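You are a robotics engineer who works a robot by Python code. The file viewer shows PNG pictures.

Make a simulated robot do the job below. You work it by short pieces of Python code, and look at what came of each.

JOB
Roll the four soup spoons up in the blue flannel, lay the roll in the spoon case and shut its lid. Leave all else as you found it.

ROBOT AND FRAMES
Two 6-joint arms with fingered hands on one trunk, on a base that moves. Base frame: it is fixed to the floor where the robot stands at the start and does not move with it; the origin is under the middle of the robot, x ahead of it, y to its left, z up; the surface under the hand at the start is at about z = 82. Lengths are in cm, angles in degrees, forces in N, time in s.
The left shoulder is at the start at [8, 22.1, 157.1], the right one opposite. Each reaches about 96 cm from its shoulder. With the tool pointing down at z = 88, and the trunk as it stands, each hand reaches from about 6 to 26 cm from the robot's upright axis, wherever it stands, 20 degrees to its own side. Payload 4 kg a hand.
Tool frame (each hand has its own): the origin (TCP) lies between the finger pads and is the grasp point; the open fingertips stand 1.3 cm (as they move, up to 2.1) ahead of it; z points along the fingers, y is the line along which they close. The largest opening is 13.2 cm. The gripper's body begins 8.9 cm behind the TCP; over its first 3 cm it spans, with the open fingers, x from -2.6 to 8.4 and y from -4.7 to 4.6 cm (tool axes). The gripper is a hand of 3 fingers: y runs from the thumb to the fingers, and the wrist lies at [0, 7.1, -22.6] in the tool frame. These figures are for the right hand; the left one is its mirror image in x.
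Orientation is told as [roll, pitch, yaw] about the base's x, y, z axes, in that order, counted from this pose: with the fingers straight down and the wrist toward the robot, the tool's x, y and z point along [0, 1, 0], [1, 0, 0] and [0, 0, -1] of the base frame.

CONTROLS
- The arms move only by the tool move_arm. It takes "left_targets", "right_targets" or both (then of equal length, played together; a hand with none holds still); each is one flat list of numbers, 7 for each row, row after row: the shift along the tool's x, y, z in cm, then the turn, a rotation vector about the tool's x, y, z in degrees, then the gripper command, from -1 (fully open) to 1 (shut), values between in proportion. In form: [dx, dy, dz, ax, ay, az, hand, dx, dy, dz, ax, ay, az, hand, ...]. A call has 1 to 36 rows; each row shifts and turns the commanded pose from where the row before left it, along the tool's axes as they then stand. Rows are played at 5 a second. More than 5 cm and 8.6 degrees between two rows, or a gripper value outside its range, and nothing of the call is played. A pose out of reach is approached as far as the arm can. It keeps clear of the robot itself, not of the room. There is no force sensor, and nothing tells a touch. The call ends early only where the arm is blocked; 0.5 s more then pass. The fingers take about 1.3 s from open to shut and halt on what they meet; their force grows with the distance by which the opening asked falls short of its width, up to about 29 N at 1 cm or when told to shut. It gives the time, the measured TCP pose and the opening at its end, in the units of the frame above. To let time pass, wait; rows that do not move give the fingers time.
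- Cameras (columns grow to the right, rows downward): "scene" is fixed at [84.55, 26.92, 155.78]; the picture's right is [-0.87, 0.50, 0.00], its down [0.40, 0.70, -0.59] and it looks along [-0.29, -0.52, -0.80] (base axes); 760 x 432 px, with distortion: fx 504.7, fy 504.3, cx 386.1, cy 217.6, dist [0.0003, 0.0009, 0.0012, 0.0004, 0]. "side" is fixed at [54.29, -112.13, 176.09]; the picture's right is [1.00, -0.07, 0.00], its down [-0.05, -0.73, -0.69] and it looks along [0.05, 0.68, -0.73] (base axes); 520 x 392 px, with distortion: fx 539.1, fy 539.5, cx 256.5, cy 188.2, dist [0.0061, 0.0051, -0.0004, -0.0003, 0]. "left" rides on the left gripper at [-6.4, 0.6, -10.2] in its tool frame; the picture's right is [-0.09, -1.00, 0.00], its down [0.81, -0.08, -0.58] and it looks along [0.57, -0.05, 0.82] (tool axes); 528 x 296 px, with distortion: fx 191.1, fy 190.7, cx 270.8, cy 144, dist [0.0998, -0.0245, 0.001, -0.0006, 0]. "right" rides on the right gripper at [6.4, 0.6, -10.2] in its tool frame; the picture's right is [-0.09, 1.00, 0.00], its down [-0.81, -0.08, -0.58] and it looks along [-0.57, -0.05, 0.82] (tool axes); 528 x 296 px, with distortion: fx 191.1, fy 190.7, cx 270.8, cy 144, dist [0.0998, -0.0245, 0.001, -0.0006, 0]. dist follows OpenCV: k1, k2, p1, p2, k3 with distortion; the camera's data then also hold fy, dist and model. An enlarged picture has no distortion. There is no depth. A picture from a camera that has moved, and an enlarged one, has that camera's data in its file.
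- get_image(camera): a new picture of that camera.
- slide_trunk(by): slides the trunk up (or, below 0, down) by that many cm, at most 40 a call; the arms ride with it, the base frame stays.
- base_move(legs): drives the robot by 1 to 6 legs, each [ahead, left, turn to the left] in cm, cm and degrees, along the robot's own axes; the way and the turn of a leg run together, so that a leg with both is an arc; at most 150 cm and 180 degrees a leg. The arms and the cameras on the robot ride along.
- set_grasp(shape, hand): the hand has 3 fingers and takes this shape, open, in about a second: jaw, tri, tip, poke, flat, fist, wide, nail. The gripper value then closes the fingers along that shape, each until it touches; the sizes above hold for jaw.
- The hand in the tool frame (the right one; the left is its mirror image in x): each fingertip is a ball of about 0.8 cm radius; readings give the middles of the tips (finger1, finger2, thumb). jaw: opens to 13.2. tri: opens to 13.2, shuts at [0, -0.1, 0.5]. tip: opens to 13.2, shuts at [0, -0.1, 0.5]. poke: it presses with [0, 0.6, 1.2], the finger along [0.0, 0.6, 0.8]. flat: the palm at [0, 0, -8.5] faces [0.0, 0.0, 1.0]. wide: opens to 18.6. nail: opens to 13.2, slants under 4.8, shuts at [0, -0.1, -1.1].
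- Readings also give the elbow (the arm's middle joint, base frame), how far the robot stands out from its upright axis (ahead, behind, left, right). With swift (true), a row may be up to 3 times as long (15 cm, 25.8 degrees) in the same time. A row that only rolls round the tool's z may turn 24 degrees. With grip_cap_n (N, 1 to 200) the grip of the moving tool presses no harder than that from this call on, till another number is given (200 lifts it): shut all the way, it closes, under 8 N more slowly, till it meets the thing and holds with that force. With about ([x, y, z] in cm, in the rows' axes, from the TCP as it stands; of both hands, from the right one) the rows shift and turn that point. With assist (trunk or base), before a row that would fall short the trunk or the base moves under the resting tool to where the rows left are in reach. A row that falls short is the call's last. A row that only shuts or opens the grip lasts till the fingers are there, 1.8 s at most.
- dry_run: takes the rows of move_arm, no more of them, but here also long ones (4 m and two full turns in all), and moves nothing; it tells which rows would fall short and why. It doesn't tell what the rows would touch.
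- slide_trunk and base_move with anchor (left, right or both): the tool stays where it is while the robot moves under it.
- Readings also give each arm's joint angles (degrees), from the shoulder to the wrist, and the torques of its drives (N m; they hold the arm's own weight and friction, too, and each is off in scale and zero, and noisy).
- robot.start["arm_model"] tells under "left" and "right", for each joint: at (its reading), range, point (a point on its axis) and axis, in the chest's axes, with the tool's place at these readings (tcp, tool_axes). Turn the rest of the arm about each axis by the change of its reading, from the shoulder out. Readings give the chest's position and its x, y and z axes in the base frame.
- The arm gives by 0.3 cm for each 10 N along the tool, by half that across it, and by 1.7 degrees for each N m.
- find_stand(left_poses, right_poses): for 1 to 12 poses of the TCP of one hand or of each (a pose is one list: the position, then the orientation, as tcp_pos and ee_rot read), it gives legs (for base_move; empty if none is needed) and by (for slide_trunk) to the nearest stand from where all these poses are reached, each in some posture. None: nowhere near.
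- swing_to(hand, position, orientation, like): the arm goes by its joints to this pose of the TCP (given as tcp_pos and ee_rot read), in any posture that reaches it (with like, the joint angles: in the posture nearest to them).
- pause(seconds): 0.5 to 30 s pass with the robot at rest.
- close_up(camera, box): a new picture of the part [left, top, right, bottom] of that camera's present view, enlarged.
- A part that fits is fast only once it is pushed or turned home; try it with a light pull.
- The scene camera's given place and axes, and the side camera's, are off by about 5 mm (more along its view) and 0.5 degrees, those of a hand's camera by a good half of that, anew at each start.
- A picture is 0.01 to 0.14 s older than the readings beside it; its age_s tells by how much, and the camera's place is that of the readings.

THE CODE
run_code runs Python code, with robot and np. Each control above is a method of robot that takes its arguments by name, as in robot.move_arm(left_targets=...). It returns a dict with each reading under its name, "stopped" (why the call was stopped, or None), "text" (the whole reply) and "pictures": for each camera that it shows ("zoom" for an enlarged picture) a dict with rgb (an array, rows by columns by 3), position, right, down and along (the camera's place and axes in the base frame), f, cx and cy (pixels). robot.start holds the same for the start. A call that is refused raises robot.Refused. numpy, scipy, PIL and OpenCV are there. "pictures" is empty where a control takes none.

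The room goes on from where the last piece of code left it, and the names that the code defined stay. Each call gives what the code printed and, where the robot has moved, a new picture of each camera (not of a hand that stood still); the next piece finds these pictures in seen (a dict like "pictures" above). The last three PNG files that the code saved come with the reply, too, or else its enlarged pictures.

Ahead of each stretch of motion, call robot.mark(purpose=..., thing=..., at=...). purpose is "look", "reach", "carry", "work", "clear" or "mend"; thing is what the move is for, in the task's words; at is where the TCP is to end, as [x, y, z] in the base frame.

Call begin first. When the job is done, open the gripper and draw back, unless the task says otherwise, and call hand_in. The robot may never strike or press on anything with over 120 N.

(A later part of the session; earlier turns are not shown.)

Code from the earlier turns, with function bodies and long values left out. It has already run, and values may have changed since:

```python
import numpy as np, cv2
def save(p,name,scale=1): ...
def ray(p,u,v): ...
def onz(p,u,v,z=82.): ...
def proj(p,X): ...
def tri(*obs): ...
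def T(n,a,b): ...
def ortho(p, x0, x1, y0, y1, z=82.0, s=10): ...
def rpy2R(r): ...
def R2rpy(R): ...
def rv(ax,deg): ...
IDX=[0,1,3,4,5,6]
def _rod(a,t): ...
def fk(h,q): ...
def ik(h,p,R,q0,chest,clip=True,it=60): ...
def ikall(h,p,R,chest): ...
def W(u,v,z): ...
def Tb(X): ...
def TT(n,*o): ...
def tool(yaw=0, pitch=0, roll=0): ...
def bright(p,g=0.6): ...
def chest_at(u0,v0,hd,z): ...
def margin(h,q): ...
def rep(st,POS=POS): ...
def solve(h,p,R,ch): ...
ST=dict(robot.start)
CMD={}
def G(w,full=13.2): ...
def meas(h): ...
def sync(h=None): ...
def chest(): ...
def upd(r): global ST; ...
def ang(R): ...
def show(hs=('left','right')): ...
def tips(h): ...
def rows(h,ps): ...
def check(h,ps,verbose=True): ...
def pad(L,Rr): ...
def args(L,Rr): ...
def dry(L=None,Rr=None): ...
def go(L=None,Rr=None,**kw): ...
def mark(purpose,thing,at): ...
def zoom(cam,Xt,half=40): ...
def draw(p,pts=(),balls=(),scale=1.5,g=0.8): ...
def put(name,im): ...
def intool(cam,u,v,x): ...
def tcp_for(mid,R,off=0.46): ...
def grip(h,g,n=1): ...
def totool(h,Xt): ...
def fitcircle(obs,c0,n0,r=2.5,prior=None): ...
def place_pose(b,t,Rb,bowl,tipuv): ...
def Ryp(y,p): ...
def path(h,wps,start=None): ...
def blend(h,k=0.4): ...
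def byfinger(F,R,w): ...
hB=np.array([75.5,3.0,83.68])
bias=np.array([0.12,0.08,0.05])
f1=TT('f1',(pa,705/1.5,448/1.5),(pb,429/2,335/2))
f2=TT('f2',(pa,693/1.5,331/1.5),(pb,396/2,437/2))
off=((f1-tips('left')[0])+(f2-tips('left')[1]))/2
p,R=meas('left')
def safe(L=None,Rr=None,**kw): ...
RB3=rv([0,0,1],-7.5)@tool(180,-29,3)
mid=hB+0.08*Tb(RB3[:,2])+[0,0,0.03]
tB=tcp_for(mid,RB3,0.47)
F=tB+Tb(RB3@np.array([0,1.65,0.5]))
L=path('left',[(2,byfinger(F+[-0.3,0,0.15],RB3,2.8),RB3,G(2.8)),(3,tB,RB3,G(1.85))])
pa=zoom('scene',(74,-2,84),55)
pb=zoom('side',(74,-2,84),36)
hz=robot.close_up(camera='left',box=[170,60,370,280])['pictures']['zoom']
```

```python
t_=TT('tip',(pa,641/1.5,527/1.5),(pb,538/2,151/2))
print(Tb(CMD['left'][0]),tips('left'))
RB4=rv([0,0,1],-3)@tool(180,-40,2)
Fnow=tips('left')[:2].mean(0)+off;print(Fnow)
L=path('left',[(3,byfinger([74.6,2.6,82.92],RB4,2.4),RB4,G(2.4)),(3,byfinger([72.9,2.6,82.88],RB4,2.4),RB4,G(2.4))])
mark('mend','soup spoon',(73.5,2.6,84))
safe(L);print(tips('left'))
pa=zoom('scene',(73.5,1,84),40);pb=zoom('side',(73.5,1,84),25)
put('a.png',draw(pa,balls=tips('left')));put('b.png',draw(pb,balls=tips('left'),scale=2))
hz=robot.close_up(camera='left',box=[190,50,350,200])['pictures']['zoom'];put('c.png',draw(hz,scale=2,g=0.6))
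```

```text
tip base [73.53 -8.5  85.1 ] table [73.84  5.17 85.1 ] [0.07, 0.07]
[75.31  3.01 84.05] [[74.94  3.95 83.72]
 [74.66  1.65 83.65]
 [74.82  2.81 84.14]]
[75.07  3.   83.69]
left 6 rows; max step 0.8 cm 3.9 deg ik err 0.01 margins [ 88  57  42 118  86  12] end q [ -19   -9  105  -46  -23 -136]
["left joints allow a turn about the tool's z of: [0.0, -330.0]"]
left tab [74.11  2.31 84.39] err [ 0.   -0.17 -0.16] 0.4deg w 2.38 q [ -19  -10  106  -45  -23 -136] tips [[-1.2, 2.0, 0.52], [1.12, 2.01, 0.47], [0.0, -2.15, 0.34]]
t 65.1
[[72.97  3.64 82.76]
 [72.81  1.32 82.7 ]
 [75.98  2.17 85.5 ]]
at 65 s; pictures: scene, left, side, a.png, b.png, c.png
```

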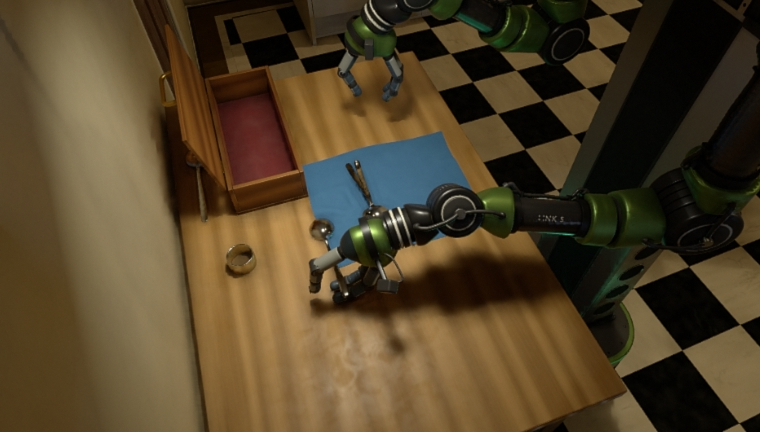

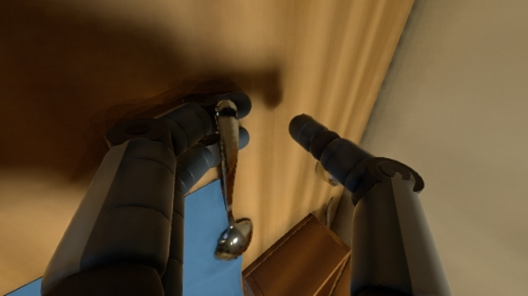

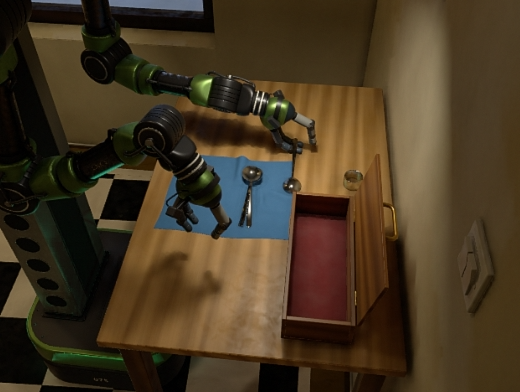

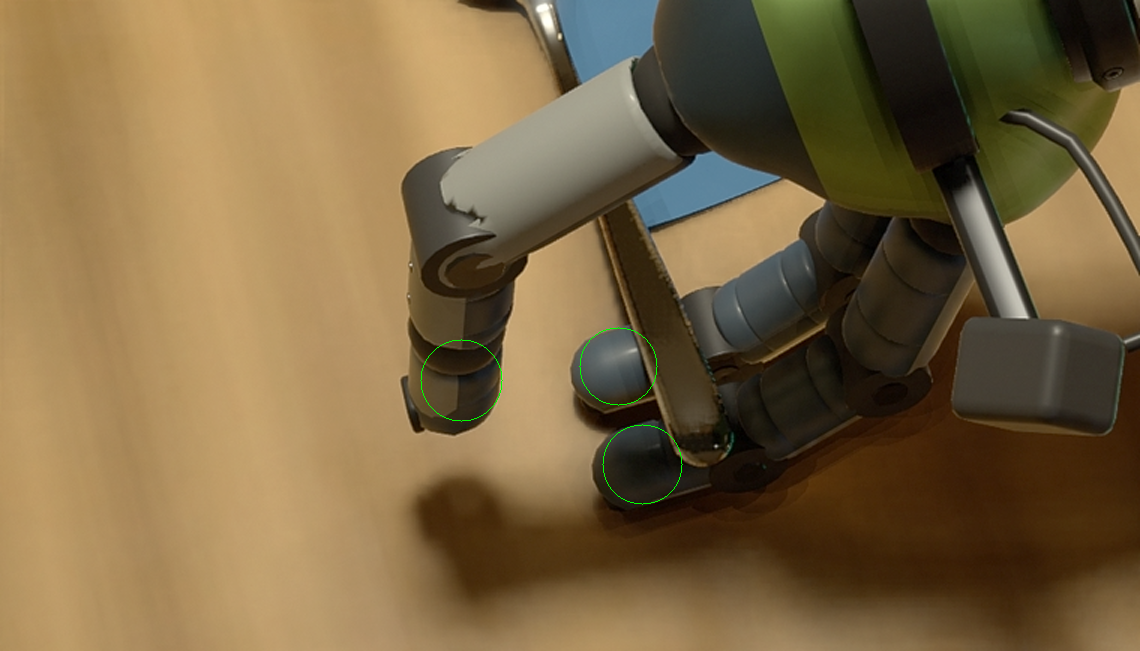

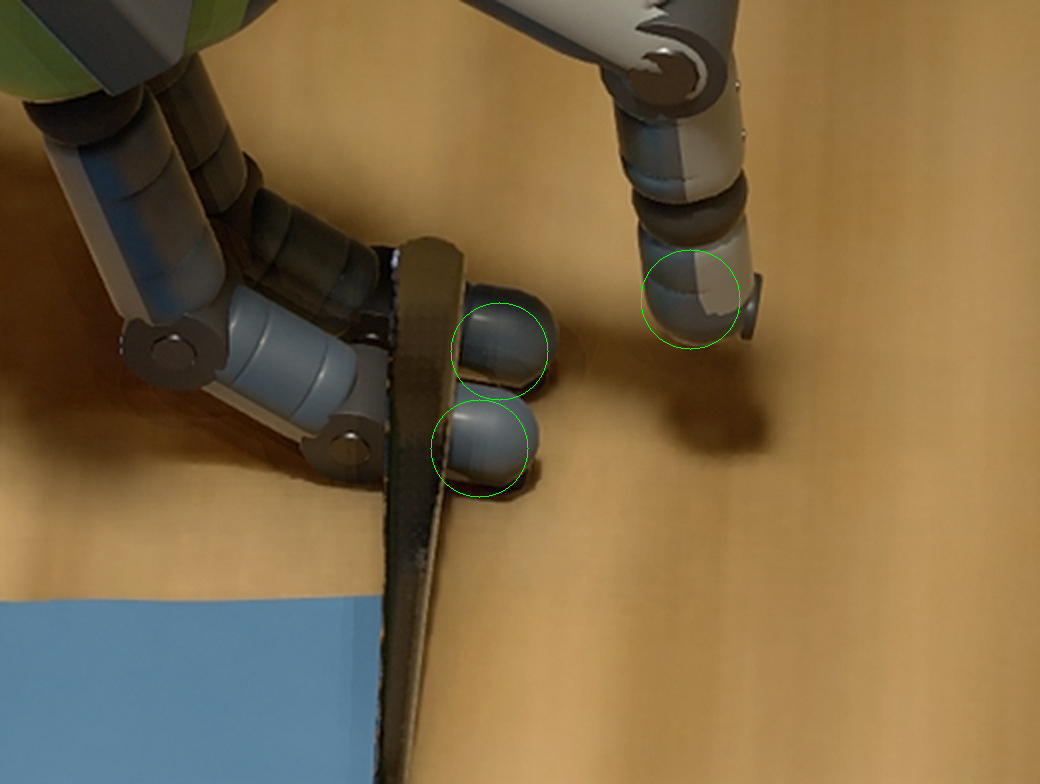

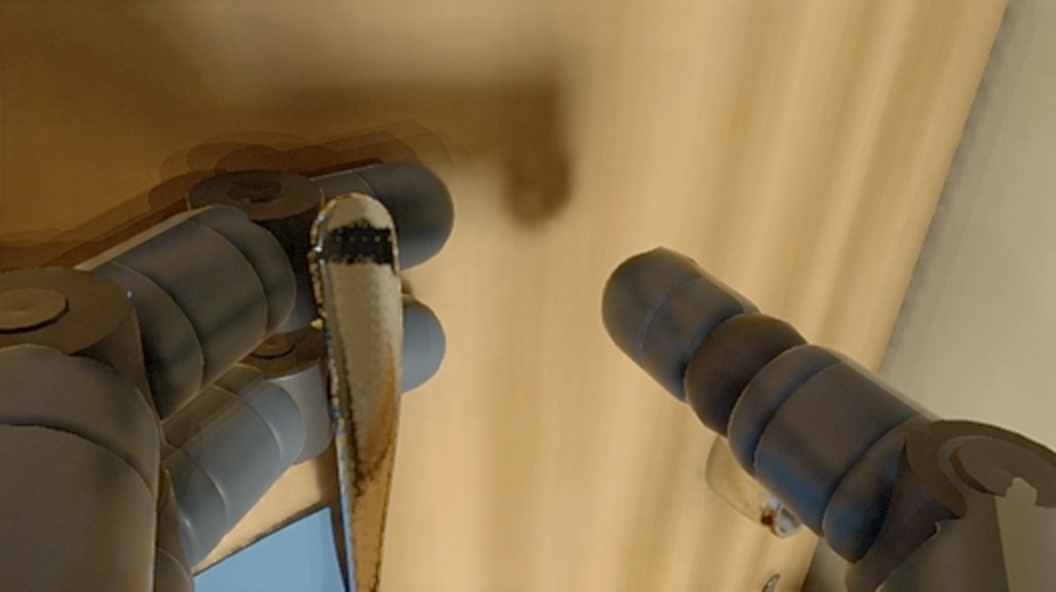

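```python
def rolltraj(h,F0,F1,ph0,ph1,w0,w1,n,yaw0,yaw1,ro0,ro1):
    out=[]
    for k in range(1,n+1):
        s=k/n;R=rv([0,0,1],yaw0+(yaw1-yaw0)*s)@rv([0,0,1],0)@tool(180,-(ph0+(ph1-ph0)*s),ro0+(ro1-ro0)*s)
        w=w0+(w1-w0)*min(1,s*2);F=np.array(F0)+(np.array(F1)-np.array(F0))*min(1,s*1.5)
        out.append((W(*byfinger(F,R,w)),R,G(w)))
    return out
L=rolltraj('left',[72.9,2.6,82.88],[71.9,2.6,83.35],40,-2,2.4,0.8,7,-3,0,2,5)
safe(L);print(tips('left'))
pa=zoom('scene',(72.5,1,84),40);pb=zoom('side',(72.5,1,84),25)
put('a.png',draw(pa,balls=tips('left')));put('b.png',draw(pb,balls=tips('left'),scale=2))
hz=robot.close_up(camera='left',box=[190,50,350,200])['pictures']['zoom'];put('c.png',draw(hz,scale=2,g=0.6))
```

```text
left 7 rows; max step 0.3 cm 6.1 deg ik err 0.01 margins [ 88  59  40 130  42   7] end q [ -17   12   97  -15  -73 -165]
["left joints allow a turn about the tool's z of: [0.0, -90.0]"]
left tab [72.95  2.38 83.88] err [-0.17 -0.18  0.07] 0.1deg w 0.8 q [ -17   11   98  -15  -74 -165] tips [[-1.23, 1.1, 0.48], [1.15, 1.16, 0.56], [0.0, -1.35, 0.36]]
t 67.2
[[71.83  3.64 83.55]
 [71.77  1.28 83.26]
 [74.28  2.42 83.47]]
at 67 s; pictures: scene, left, side, a.png, b.png, c.png
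```

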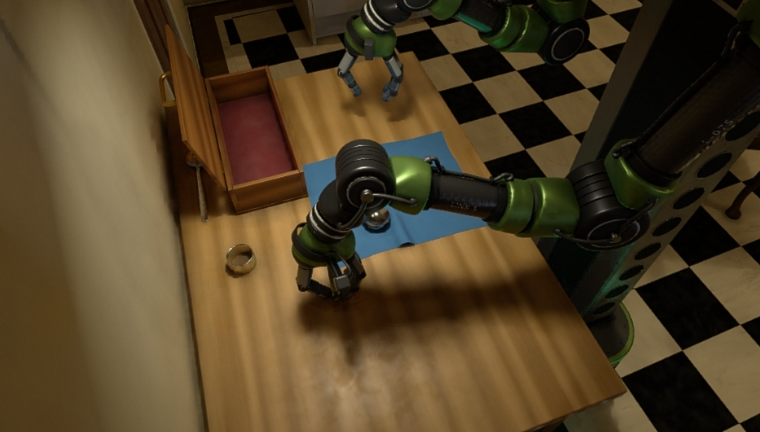

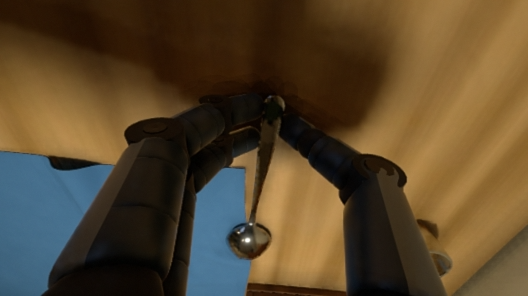

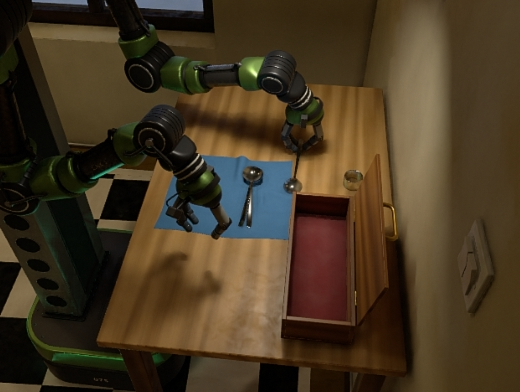

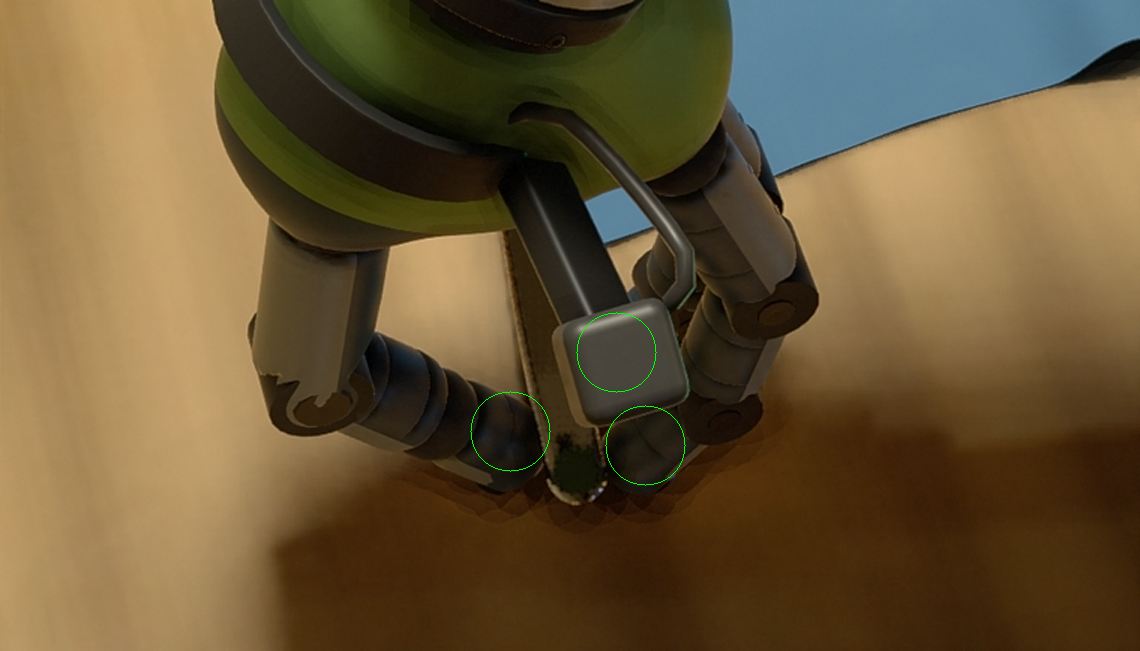

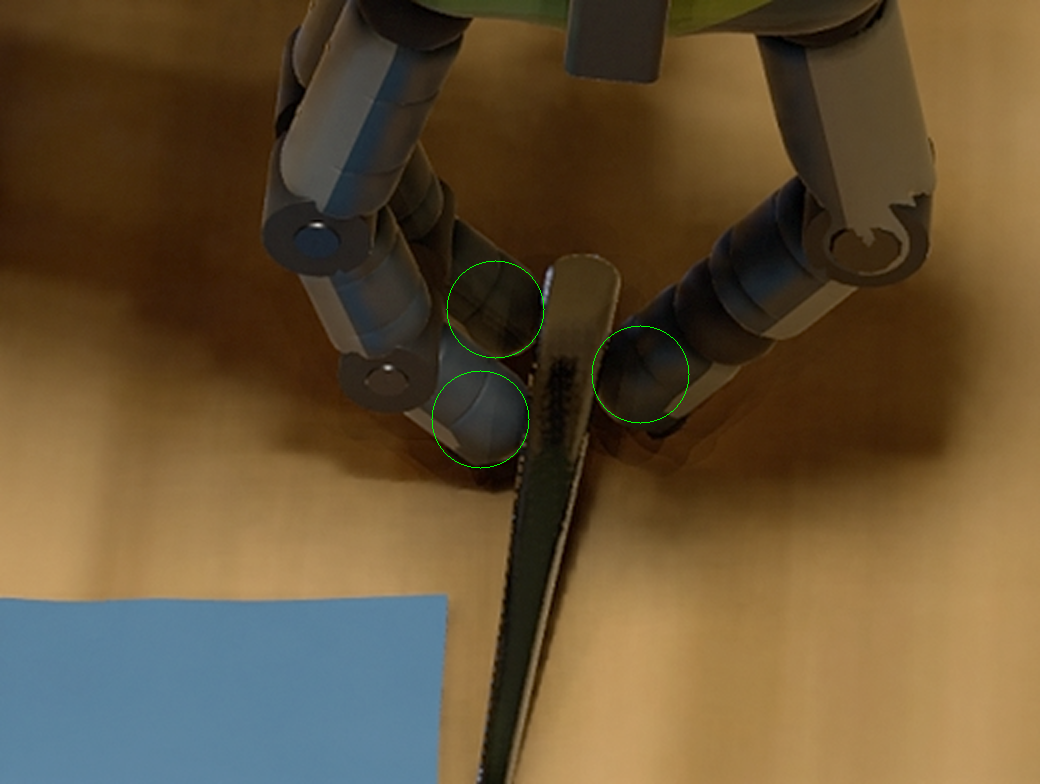

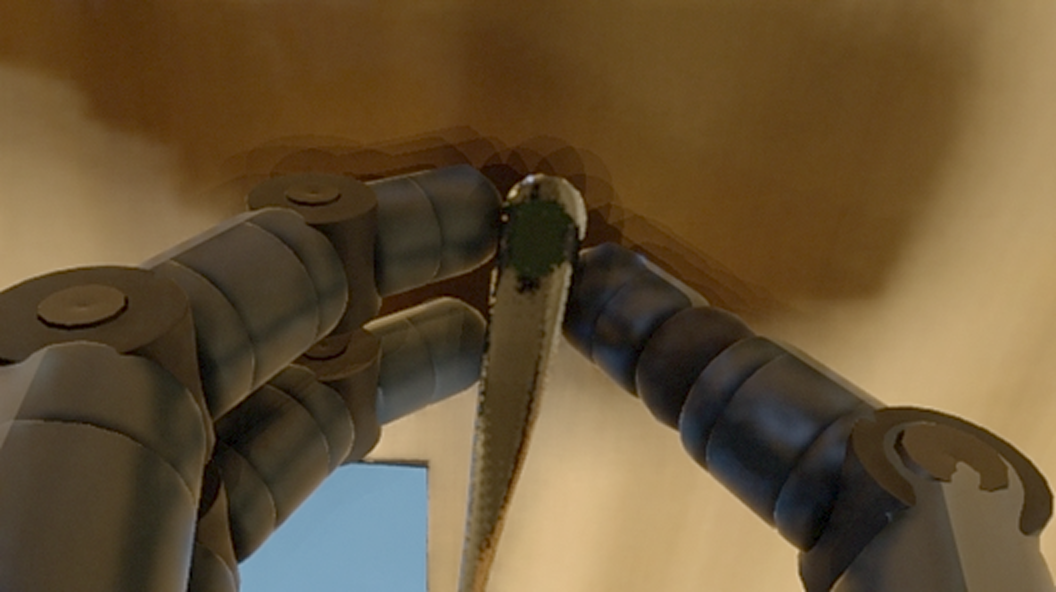

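```python
def fpose(F,ph,w,yaw,ro,g=None):
    R=rv([0,0,1],yaw)@tool(180,-ph,ro);return (W(*byfinger(F,R,w)),R,G(w) if g is None else g)
phs=[-1,4,11,18,25,32,39,46,52,56];zs=[83.0,82.88,82.88,82.88,82.92,83.0,83.12,83.26,83.4,83.48]
L=[fpose([71.95,2.6,z],ph,0.8,0,4) for ph,z in zip(phs,zs)]
mark('reach','soup spoon',Tb(L[-1][0]))
safe(L);print(tips('left'))
pa=zoom('scene',(72.5,1,84),40);pb=zoom('side',(72.5,1,84),25)
put('a.png',draw(pa,balls=tips('left')));put('b.png',draw(pb,balls=tips('left'),scale=2))
hz=robot.close_up(camera='left',box=[190,50,350,200])['pictures']['zoom'];put('c.png',draw(hz,scale=2,g=0.6))
```

```text
left 10 rows; max step 0.3 cm 7.0 deg ik err 0.01 margins [83 51 40 51 43  7] end q [ -24  -15  100 -113  -26  -71]
["left joints allow a turn about the tool's z of: [20.0, -320.0]"]
left tab [71.89  2.41 84.65] err [-0.31 -0.1  -0.1 ] 0.4deg w 0.85 q [ -24  -15  101 -113  -26  -71] tips [[-1.23, 1.1, 0.48], [1.21, 1.09, 0.39], [0.0, -1.35, 0.36]]
t 69.9
[[71.68  3.72 83.56]
 [71.6   1.28 83.44]
 [72.95  2.33 85.56]]
at 70 s; pictures: scene, left, side, a.png, b.png, c.png
```

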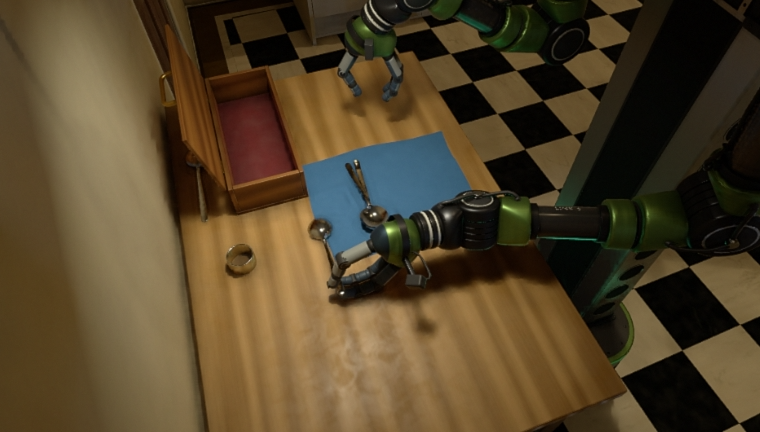

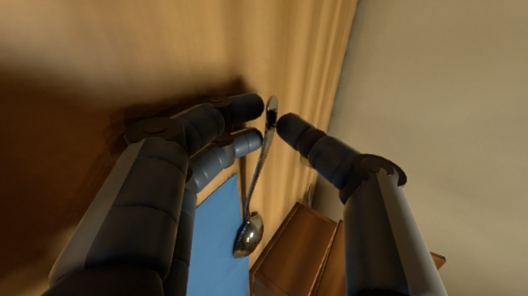

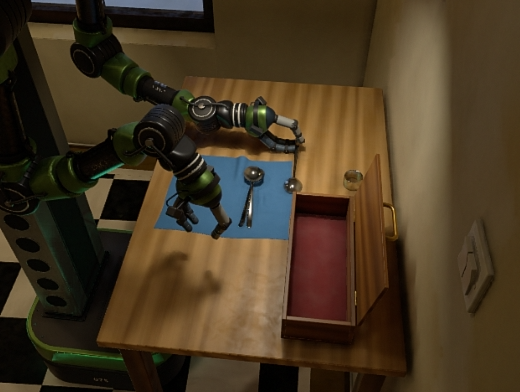

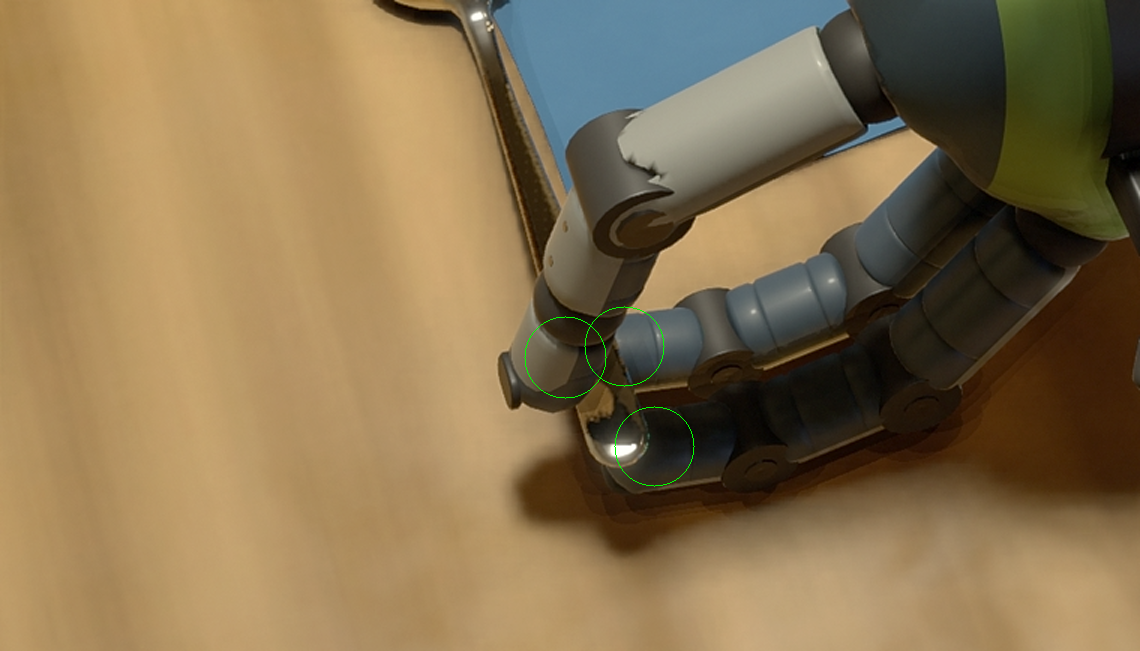

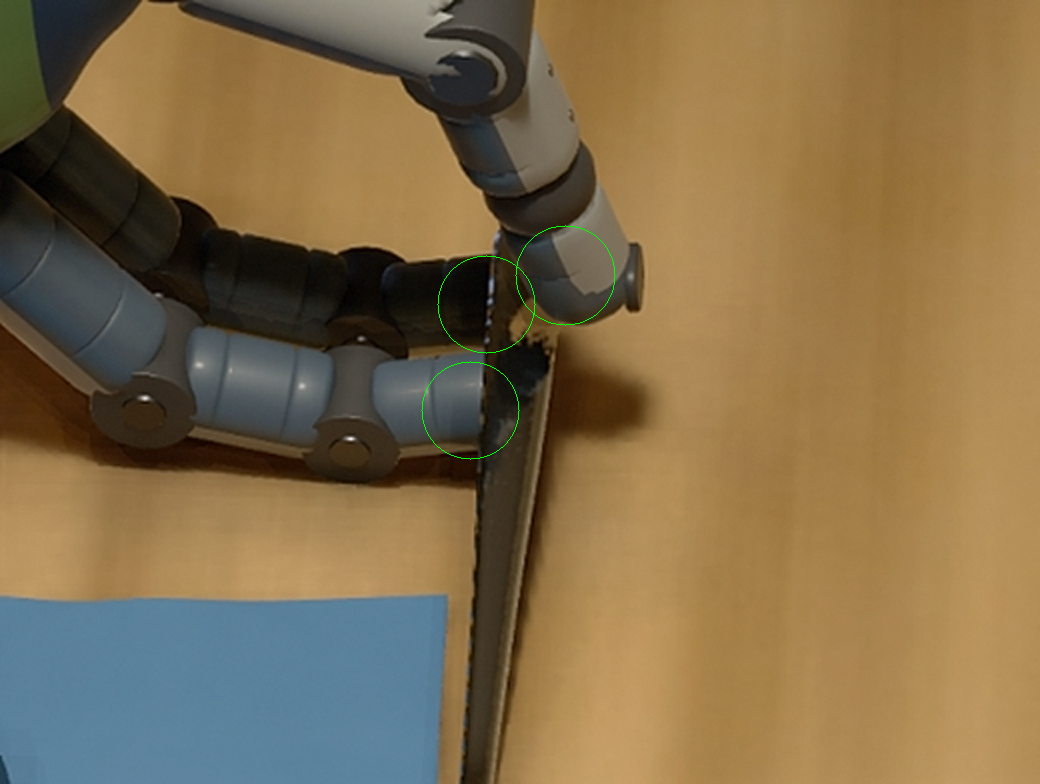

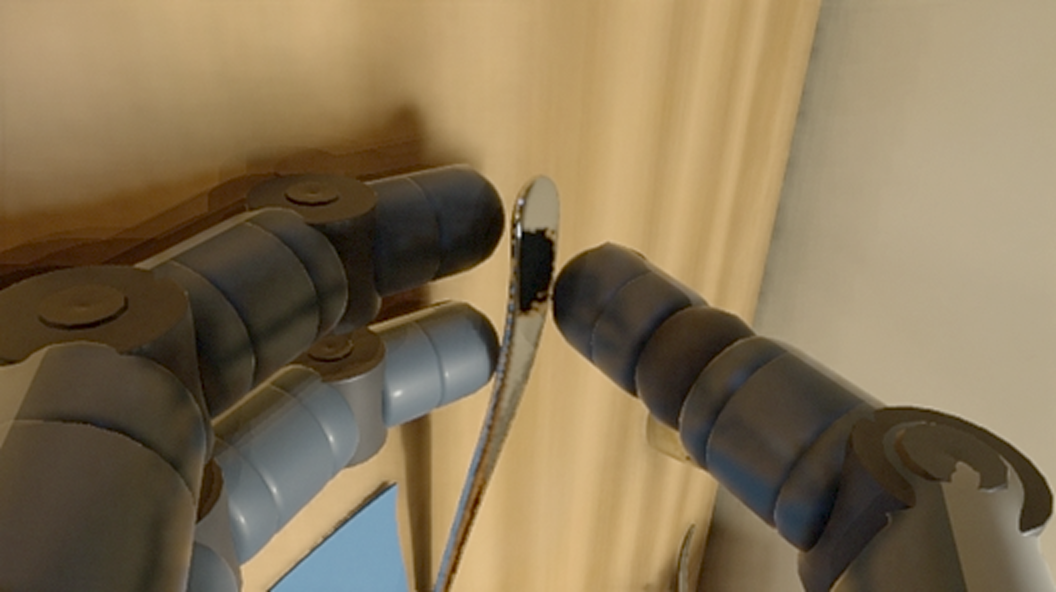

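```python
go(grip('left',1),grip_cap_n=20);print(tips('left'))
pa=zoom('scene',(70,-3,84),62);pb=zoom('side',(70,-3,84),40)
put('a.png',draw(pa,balls=tips('left')));put('b.png',draw(pb,balls=tips('left'),scale=2))
hz=robot.close_up(camera='left',box=[170,60,370,280])['pictures']['zoom'];put('c.png',draw(hz,scale=2,g=0.6))
```

```text
["left joints allow a turn about the tool's z of: [20.0, -320.0]"]
left tab [71.94  2.42 84.64] err [-0.26 -0.1  -0.11] 0.5deg w 0.01 q [ -24  -15  101 -114  -26  -71] tips [[-1.27, 0.69, 0.53], [1.19, 0.8, 0.57], [-0.09, -0.74, 0.35]]
t 71.0
[[72.    3.75 83.87]
 [71.96  1.3  83.57]
 [72.65  2.47 85.06]]
at 71 s; pictures: scene, left, side, a.png, b.png, c.png
```

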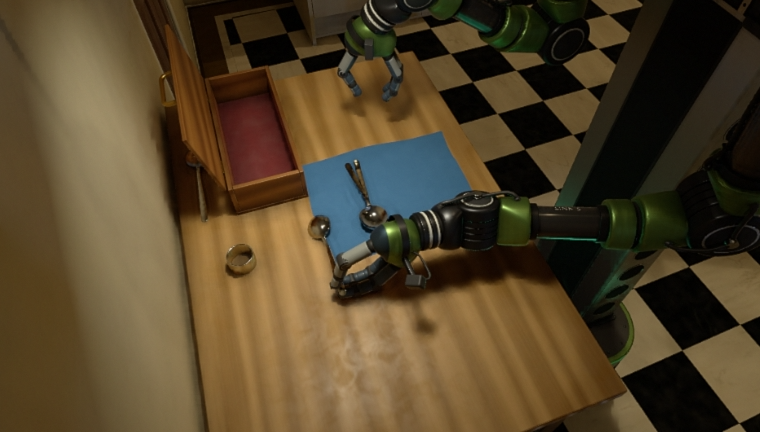

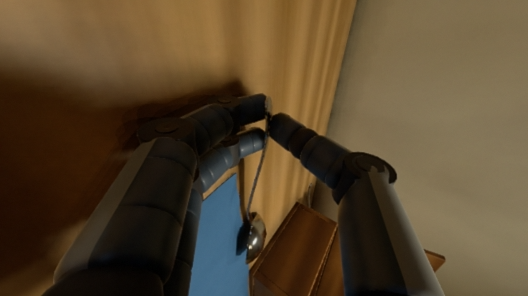

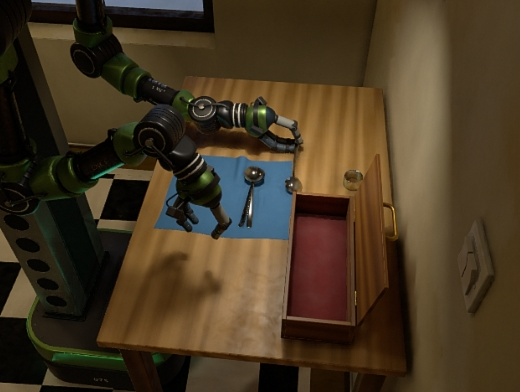

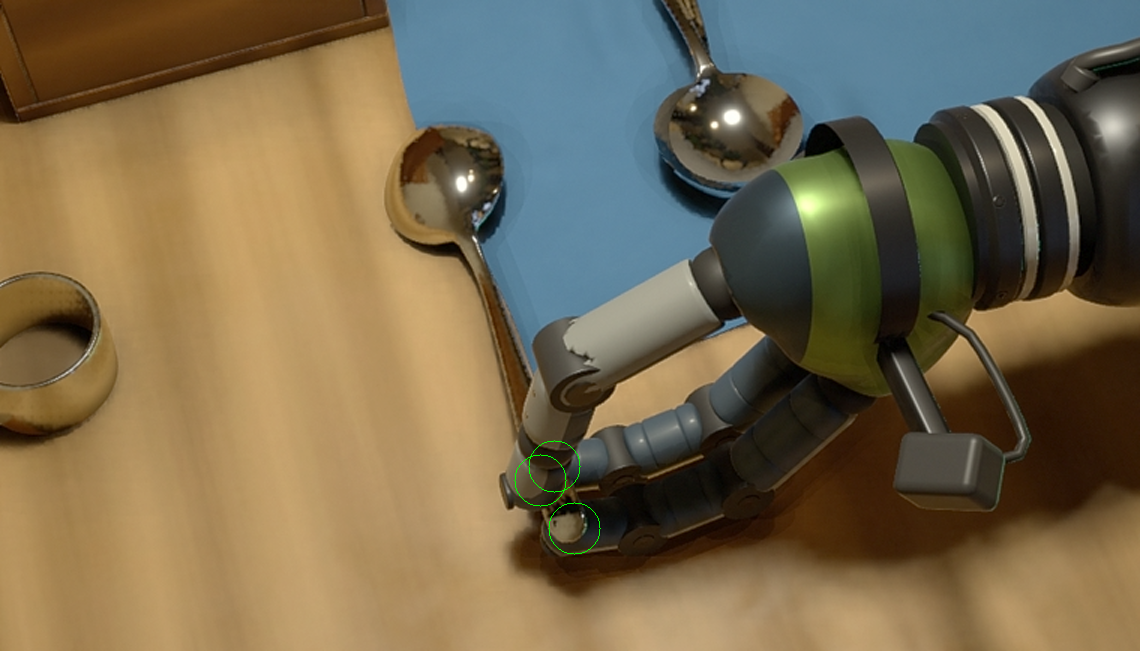

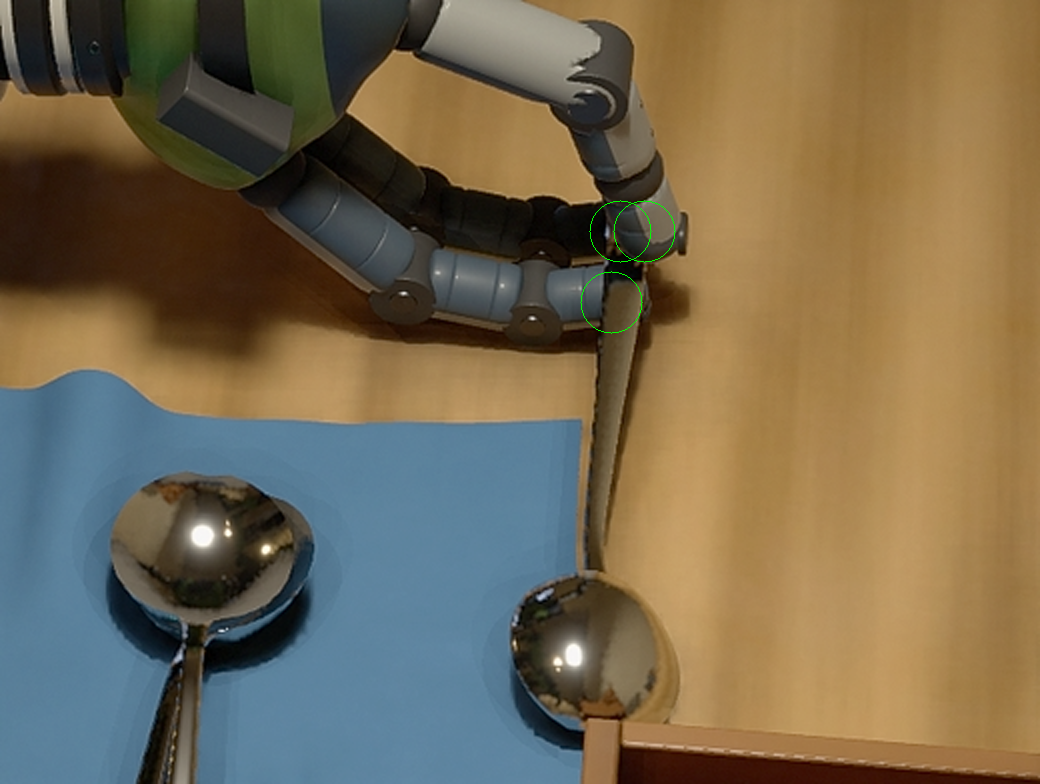

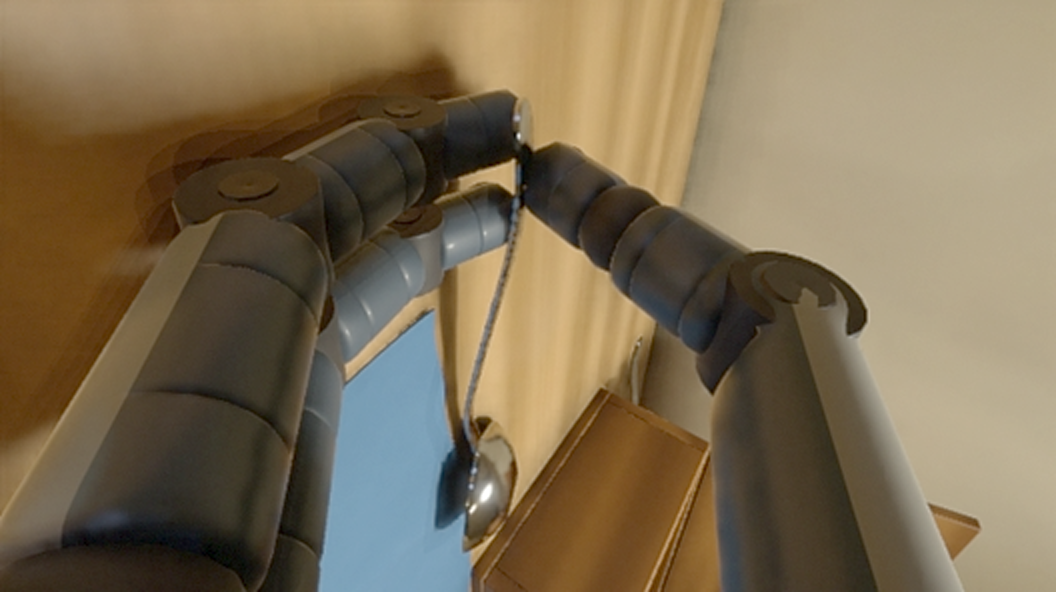

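```python
def ctool(h,Xt): p,R,_=CMD[h];return R.T@(W(*Xt)-p)
n_=TT('neck',(pa,467/1.5,238/1.5),(pb,596/2,572/2));c_=TT('bowl',(pa,446/1.5,183/1.5),(pb,594/2,650/2))
t_=TT('tip',(pa,572/1.5,541/1.5),(hz,534/2,107/2))
print(ctool('left',n_),ctool('left',c_),ctool('left',t_))
TT('C neck',(pa,707/1.5,68/1.5),(pb,196/2,624/2));TT('C bowl',(pa,736/1.5,129/1.5),(pb,201/2,547/2))
pc=zoom('scene',(62,-20,83),30);pd=zoom('side',(62,-19,83),25);put('a.png',draw(pc));put('b.png',draw(pd,scale=2))
```

```text
neck base [ 69.53 -21.32  83.18] table [72.27 -8.17 83.18] [0.01, 0.01]
bowl base [ 69.17 -23.81  83.02] table [ 72.37 -10.68  83.02] [0.02, 0.02]
tip base [71.82 -8.93 84.47] table [72.24  4.43 84.47] [0.03, 0.03]
[10.76  0.65  0.51] [13.28  0.58  0.59] [-1.9   0.33  0.26]
C neck base [ 59.47 -23.13  83.92] table [ 62.72 -11.8   83.92] [0.03, 0.03]
C bowl base [ 59.8  -20.41  83.81] table [62.54 -9.06 83.81] [0.0, 0.0]
at 71 s; pictures: a.png, b.png
```

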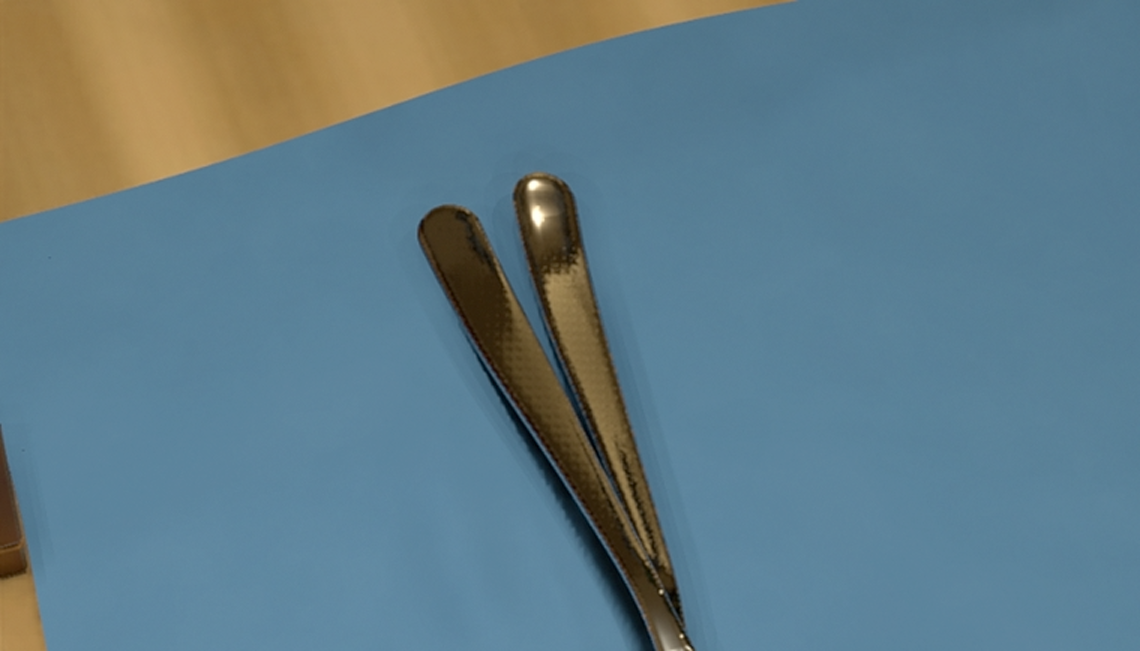

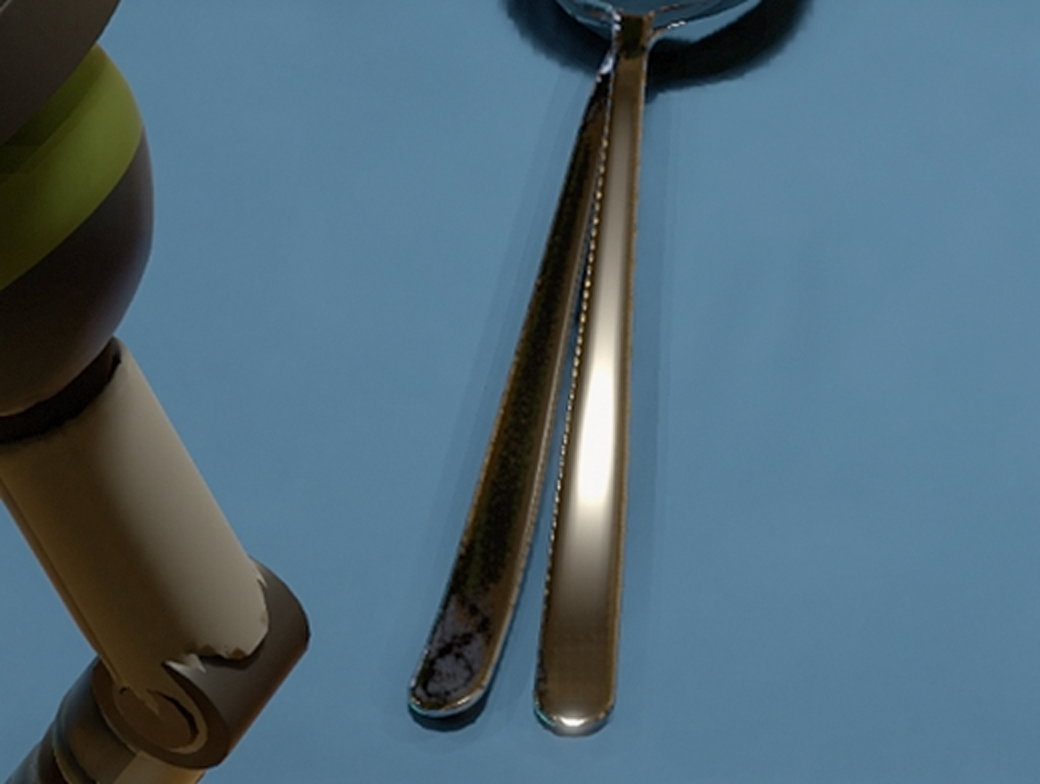

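```python
tA_=TT('A tip',(pc,545/1.5,173/1.5),(pd,445/2,722/2));tC_=TT('C tip',(pc,443/1.5,206/1.5),(pd,573/2,733/2))
um=(tA_[0]+tC_[0])/2
bB=np.array([13.3,0.55,0.55]);tipB=np.array([-2.0,0.3,0.3])
for ro in (6,8,10):
    pB,RpB,a=place_pose(bB,tipB,tool(180,55,ro),(um-0.25,-21.7,84.25),(62.9,-6.2));print(ro,pB,a,[pB+Tb(RpB@np.array(t)) for t in ST['left_fingertips']])
pB,RpB,a=place_pose(bB,tipB,tool(180,54,9),(um-0.25,-21.7,84.3),(62.9,-6.2))
p0=Tb(CMD['left'][0])
L=path('left',[(2,p0+[-0.3,0,2.2],tool(181,-50,3),None),(5,(68.5,0.5,88.3),tool(184,-12,3),None),(5,(64.3,-5,88.5),rv([0,0,1],a*.7+1)@tool(180,26,5),None),(4,pB+[0,0,0.9],RpB,None),(2,pB+[0,0,0.2],RpB,None)])
dry(L)
```

```text
A tip base [ 55.79 -35.43  82.24] table [ 61.36 -24.56  82.24] [0.18, 0.18]
C tip base [ 57.69 -35.71  82.15] table [ 63.28 -24.49  82.15] [0.11, 0.11]
6 [63.24 -8.49 85.51] -1.7647451087977402 [array([62.45, -7.23, 85.9 ]), array([62.28, -9.68, 85.71]), array([63.38, -8.32, 84.71])]
8 [63.24 -8.54 85.97] -1.7593055439226077 [array([62.45, -7.29, 86.4 ]), array([62.27, -9.74, 86.13]), array([63.38, -8.34, 85.18])]
10 [63.23 -8.61 86.43] -1.7522028311625206 [array([62.44, -7.38, 86.9 ]), array([62.27, -9.81, 86.54]), array([63.38, -8.38, 85.65])]
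left 18 rows; max step 1.6 cm 7.6 deg ik err 0.01 margins [81 51 31 65  4 13] end q [ -25   35   58   -3 -110 -156]
every row is in reach
left fingertips at the last pose, as now bent (base frame): [[59.8, -18.9, 86.9], [59.2, -21.2, 86.6], [60.5, -20.1, 85.7]]
at 71 s; pictures: scene, side
```

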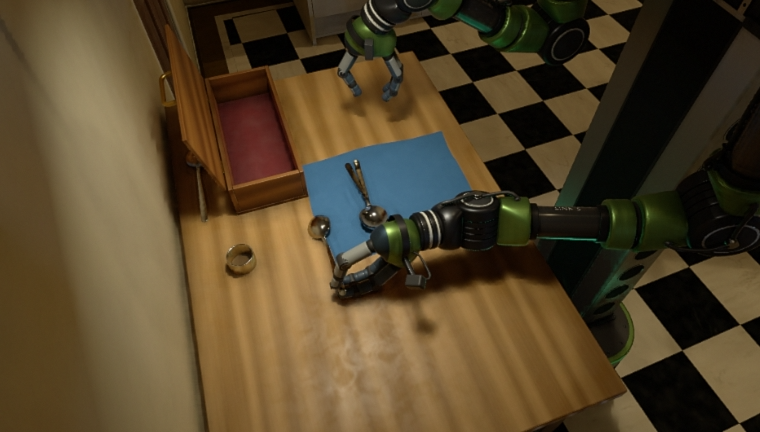

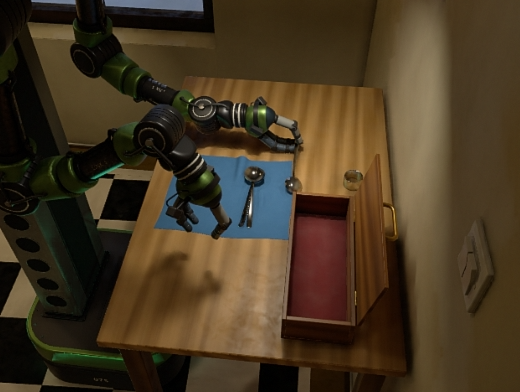

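```python
L=path('left',[(2,p0+[-0.3,0,2.2],tool(181,-50,3),None),(5,(70,1.0,88.0),tool(184,-12,3),None),(5,(67.3,-2.5,88.3),rv([0,0,1],1)@tool(180,26,4),None),(3,(65.6,-5.5,88.0),rv([0,0,1],0)@tool(180,49,6),None)])
mark('carry','soup spoon',pB);safe(L,grip_cap_n=29)
p,R,_=CMD['left'];pts=[Tb(p+R@bB),Tb(p+R@tipB)]
pa=zoom('scene',(64,-14,85),55);pb=zoom('side',(64,-14,85),45)
put('a.png',draw(pa,pts=pts));put('b.png',draw(pb,pts=pts,scale=2))
hz=robot.close_up(camera='left',box=[170,60,370,280])['pictures']['zoom'];put('c.png',draw(hz,scale=2,g=0.6))
```

```text
left 15 rows; max step 1.4 cm 7.7 deg ik err 0.02 margins [83 51 32 65  5 10] end q [ -21   33   66   -2 -110 -159]
["left joints allow a turn about the tool's z of: [20.0, -20.0]"]
left tab [65.27 -5.6  88.02] err [-0.33 -0.1   0.02] 0.4deg w 0.07 q [ -21   32   69   -3 -112 -159] tips [[-1.27, 0.69, 0.53], [1.19, 0.8, 0.57], [-0.06, -0.71, 0.2]]
t 74.7
at 75 s; pictures: scene, left, side, a.png, b.png, c.png
```

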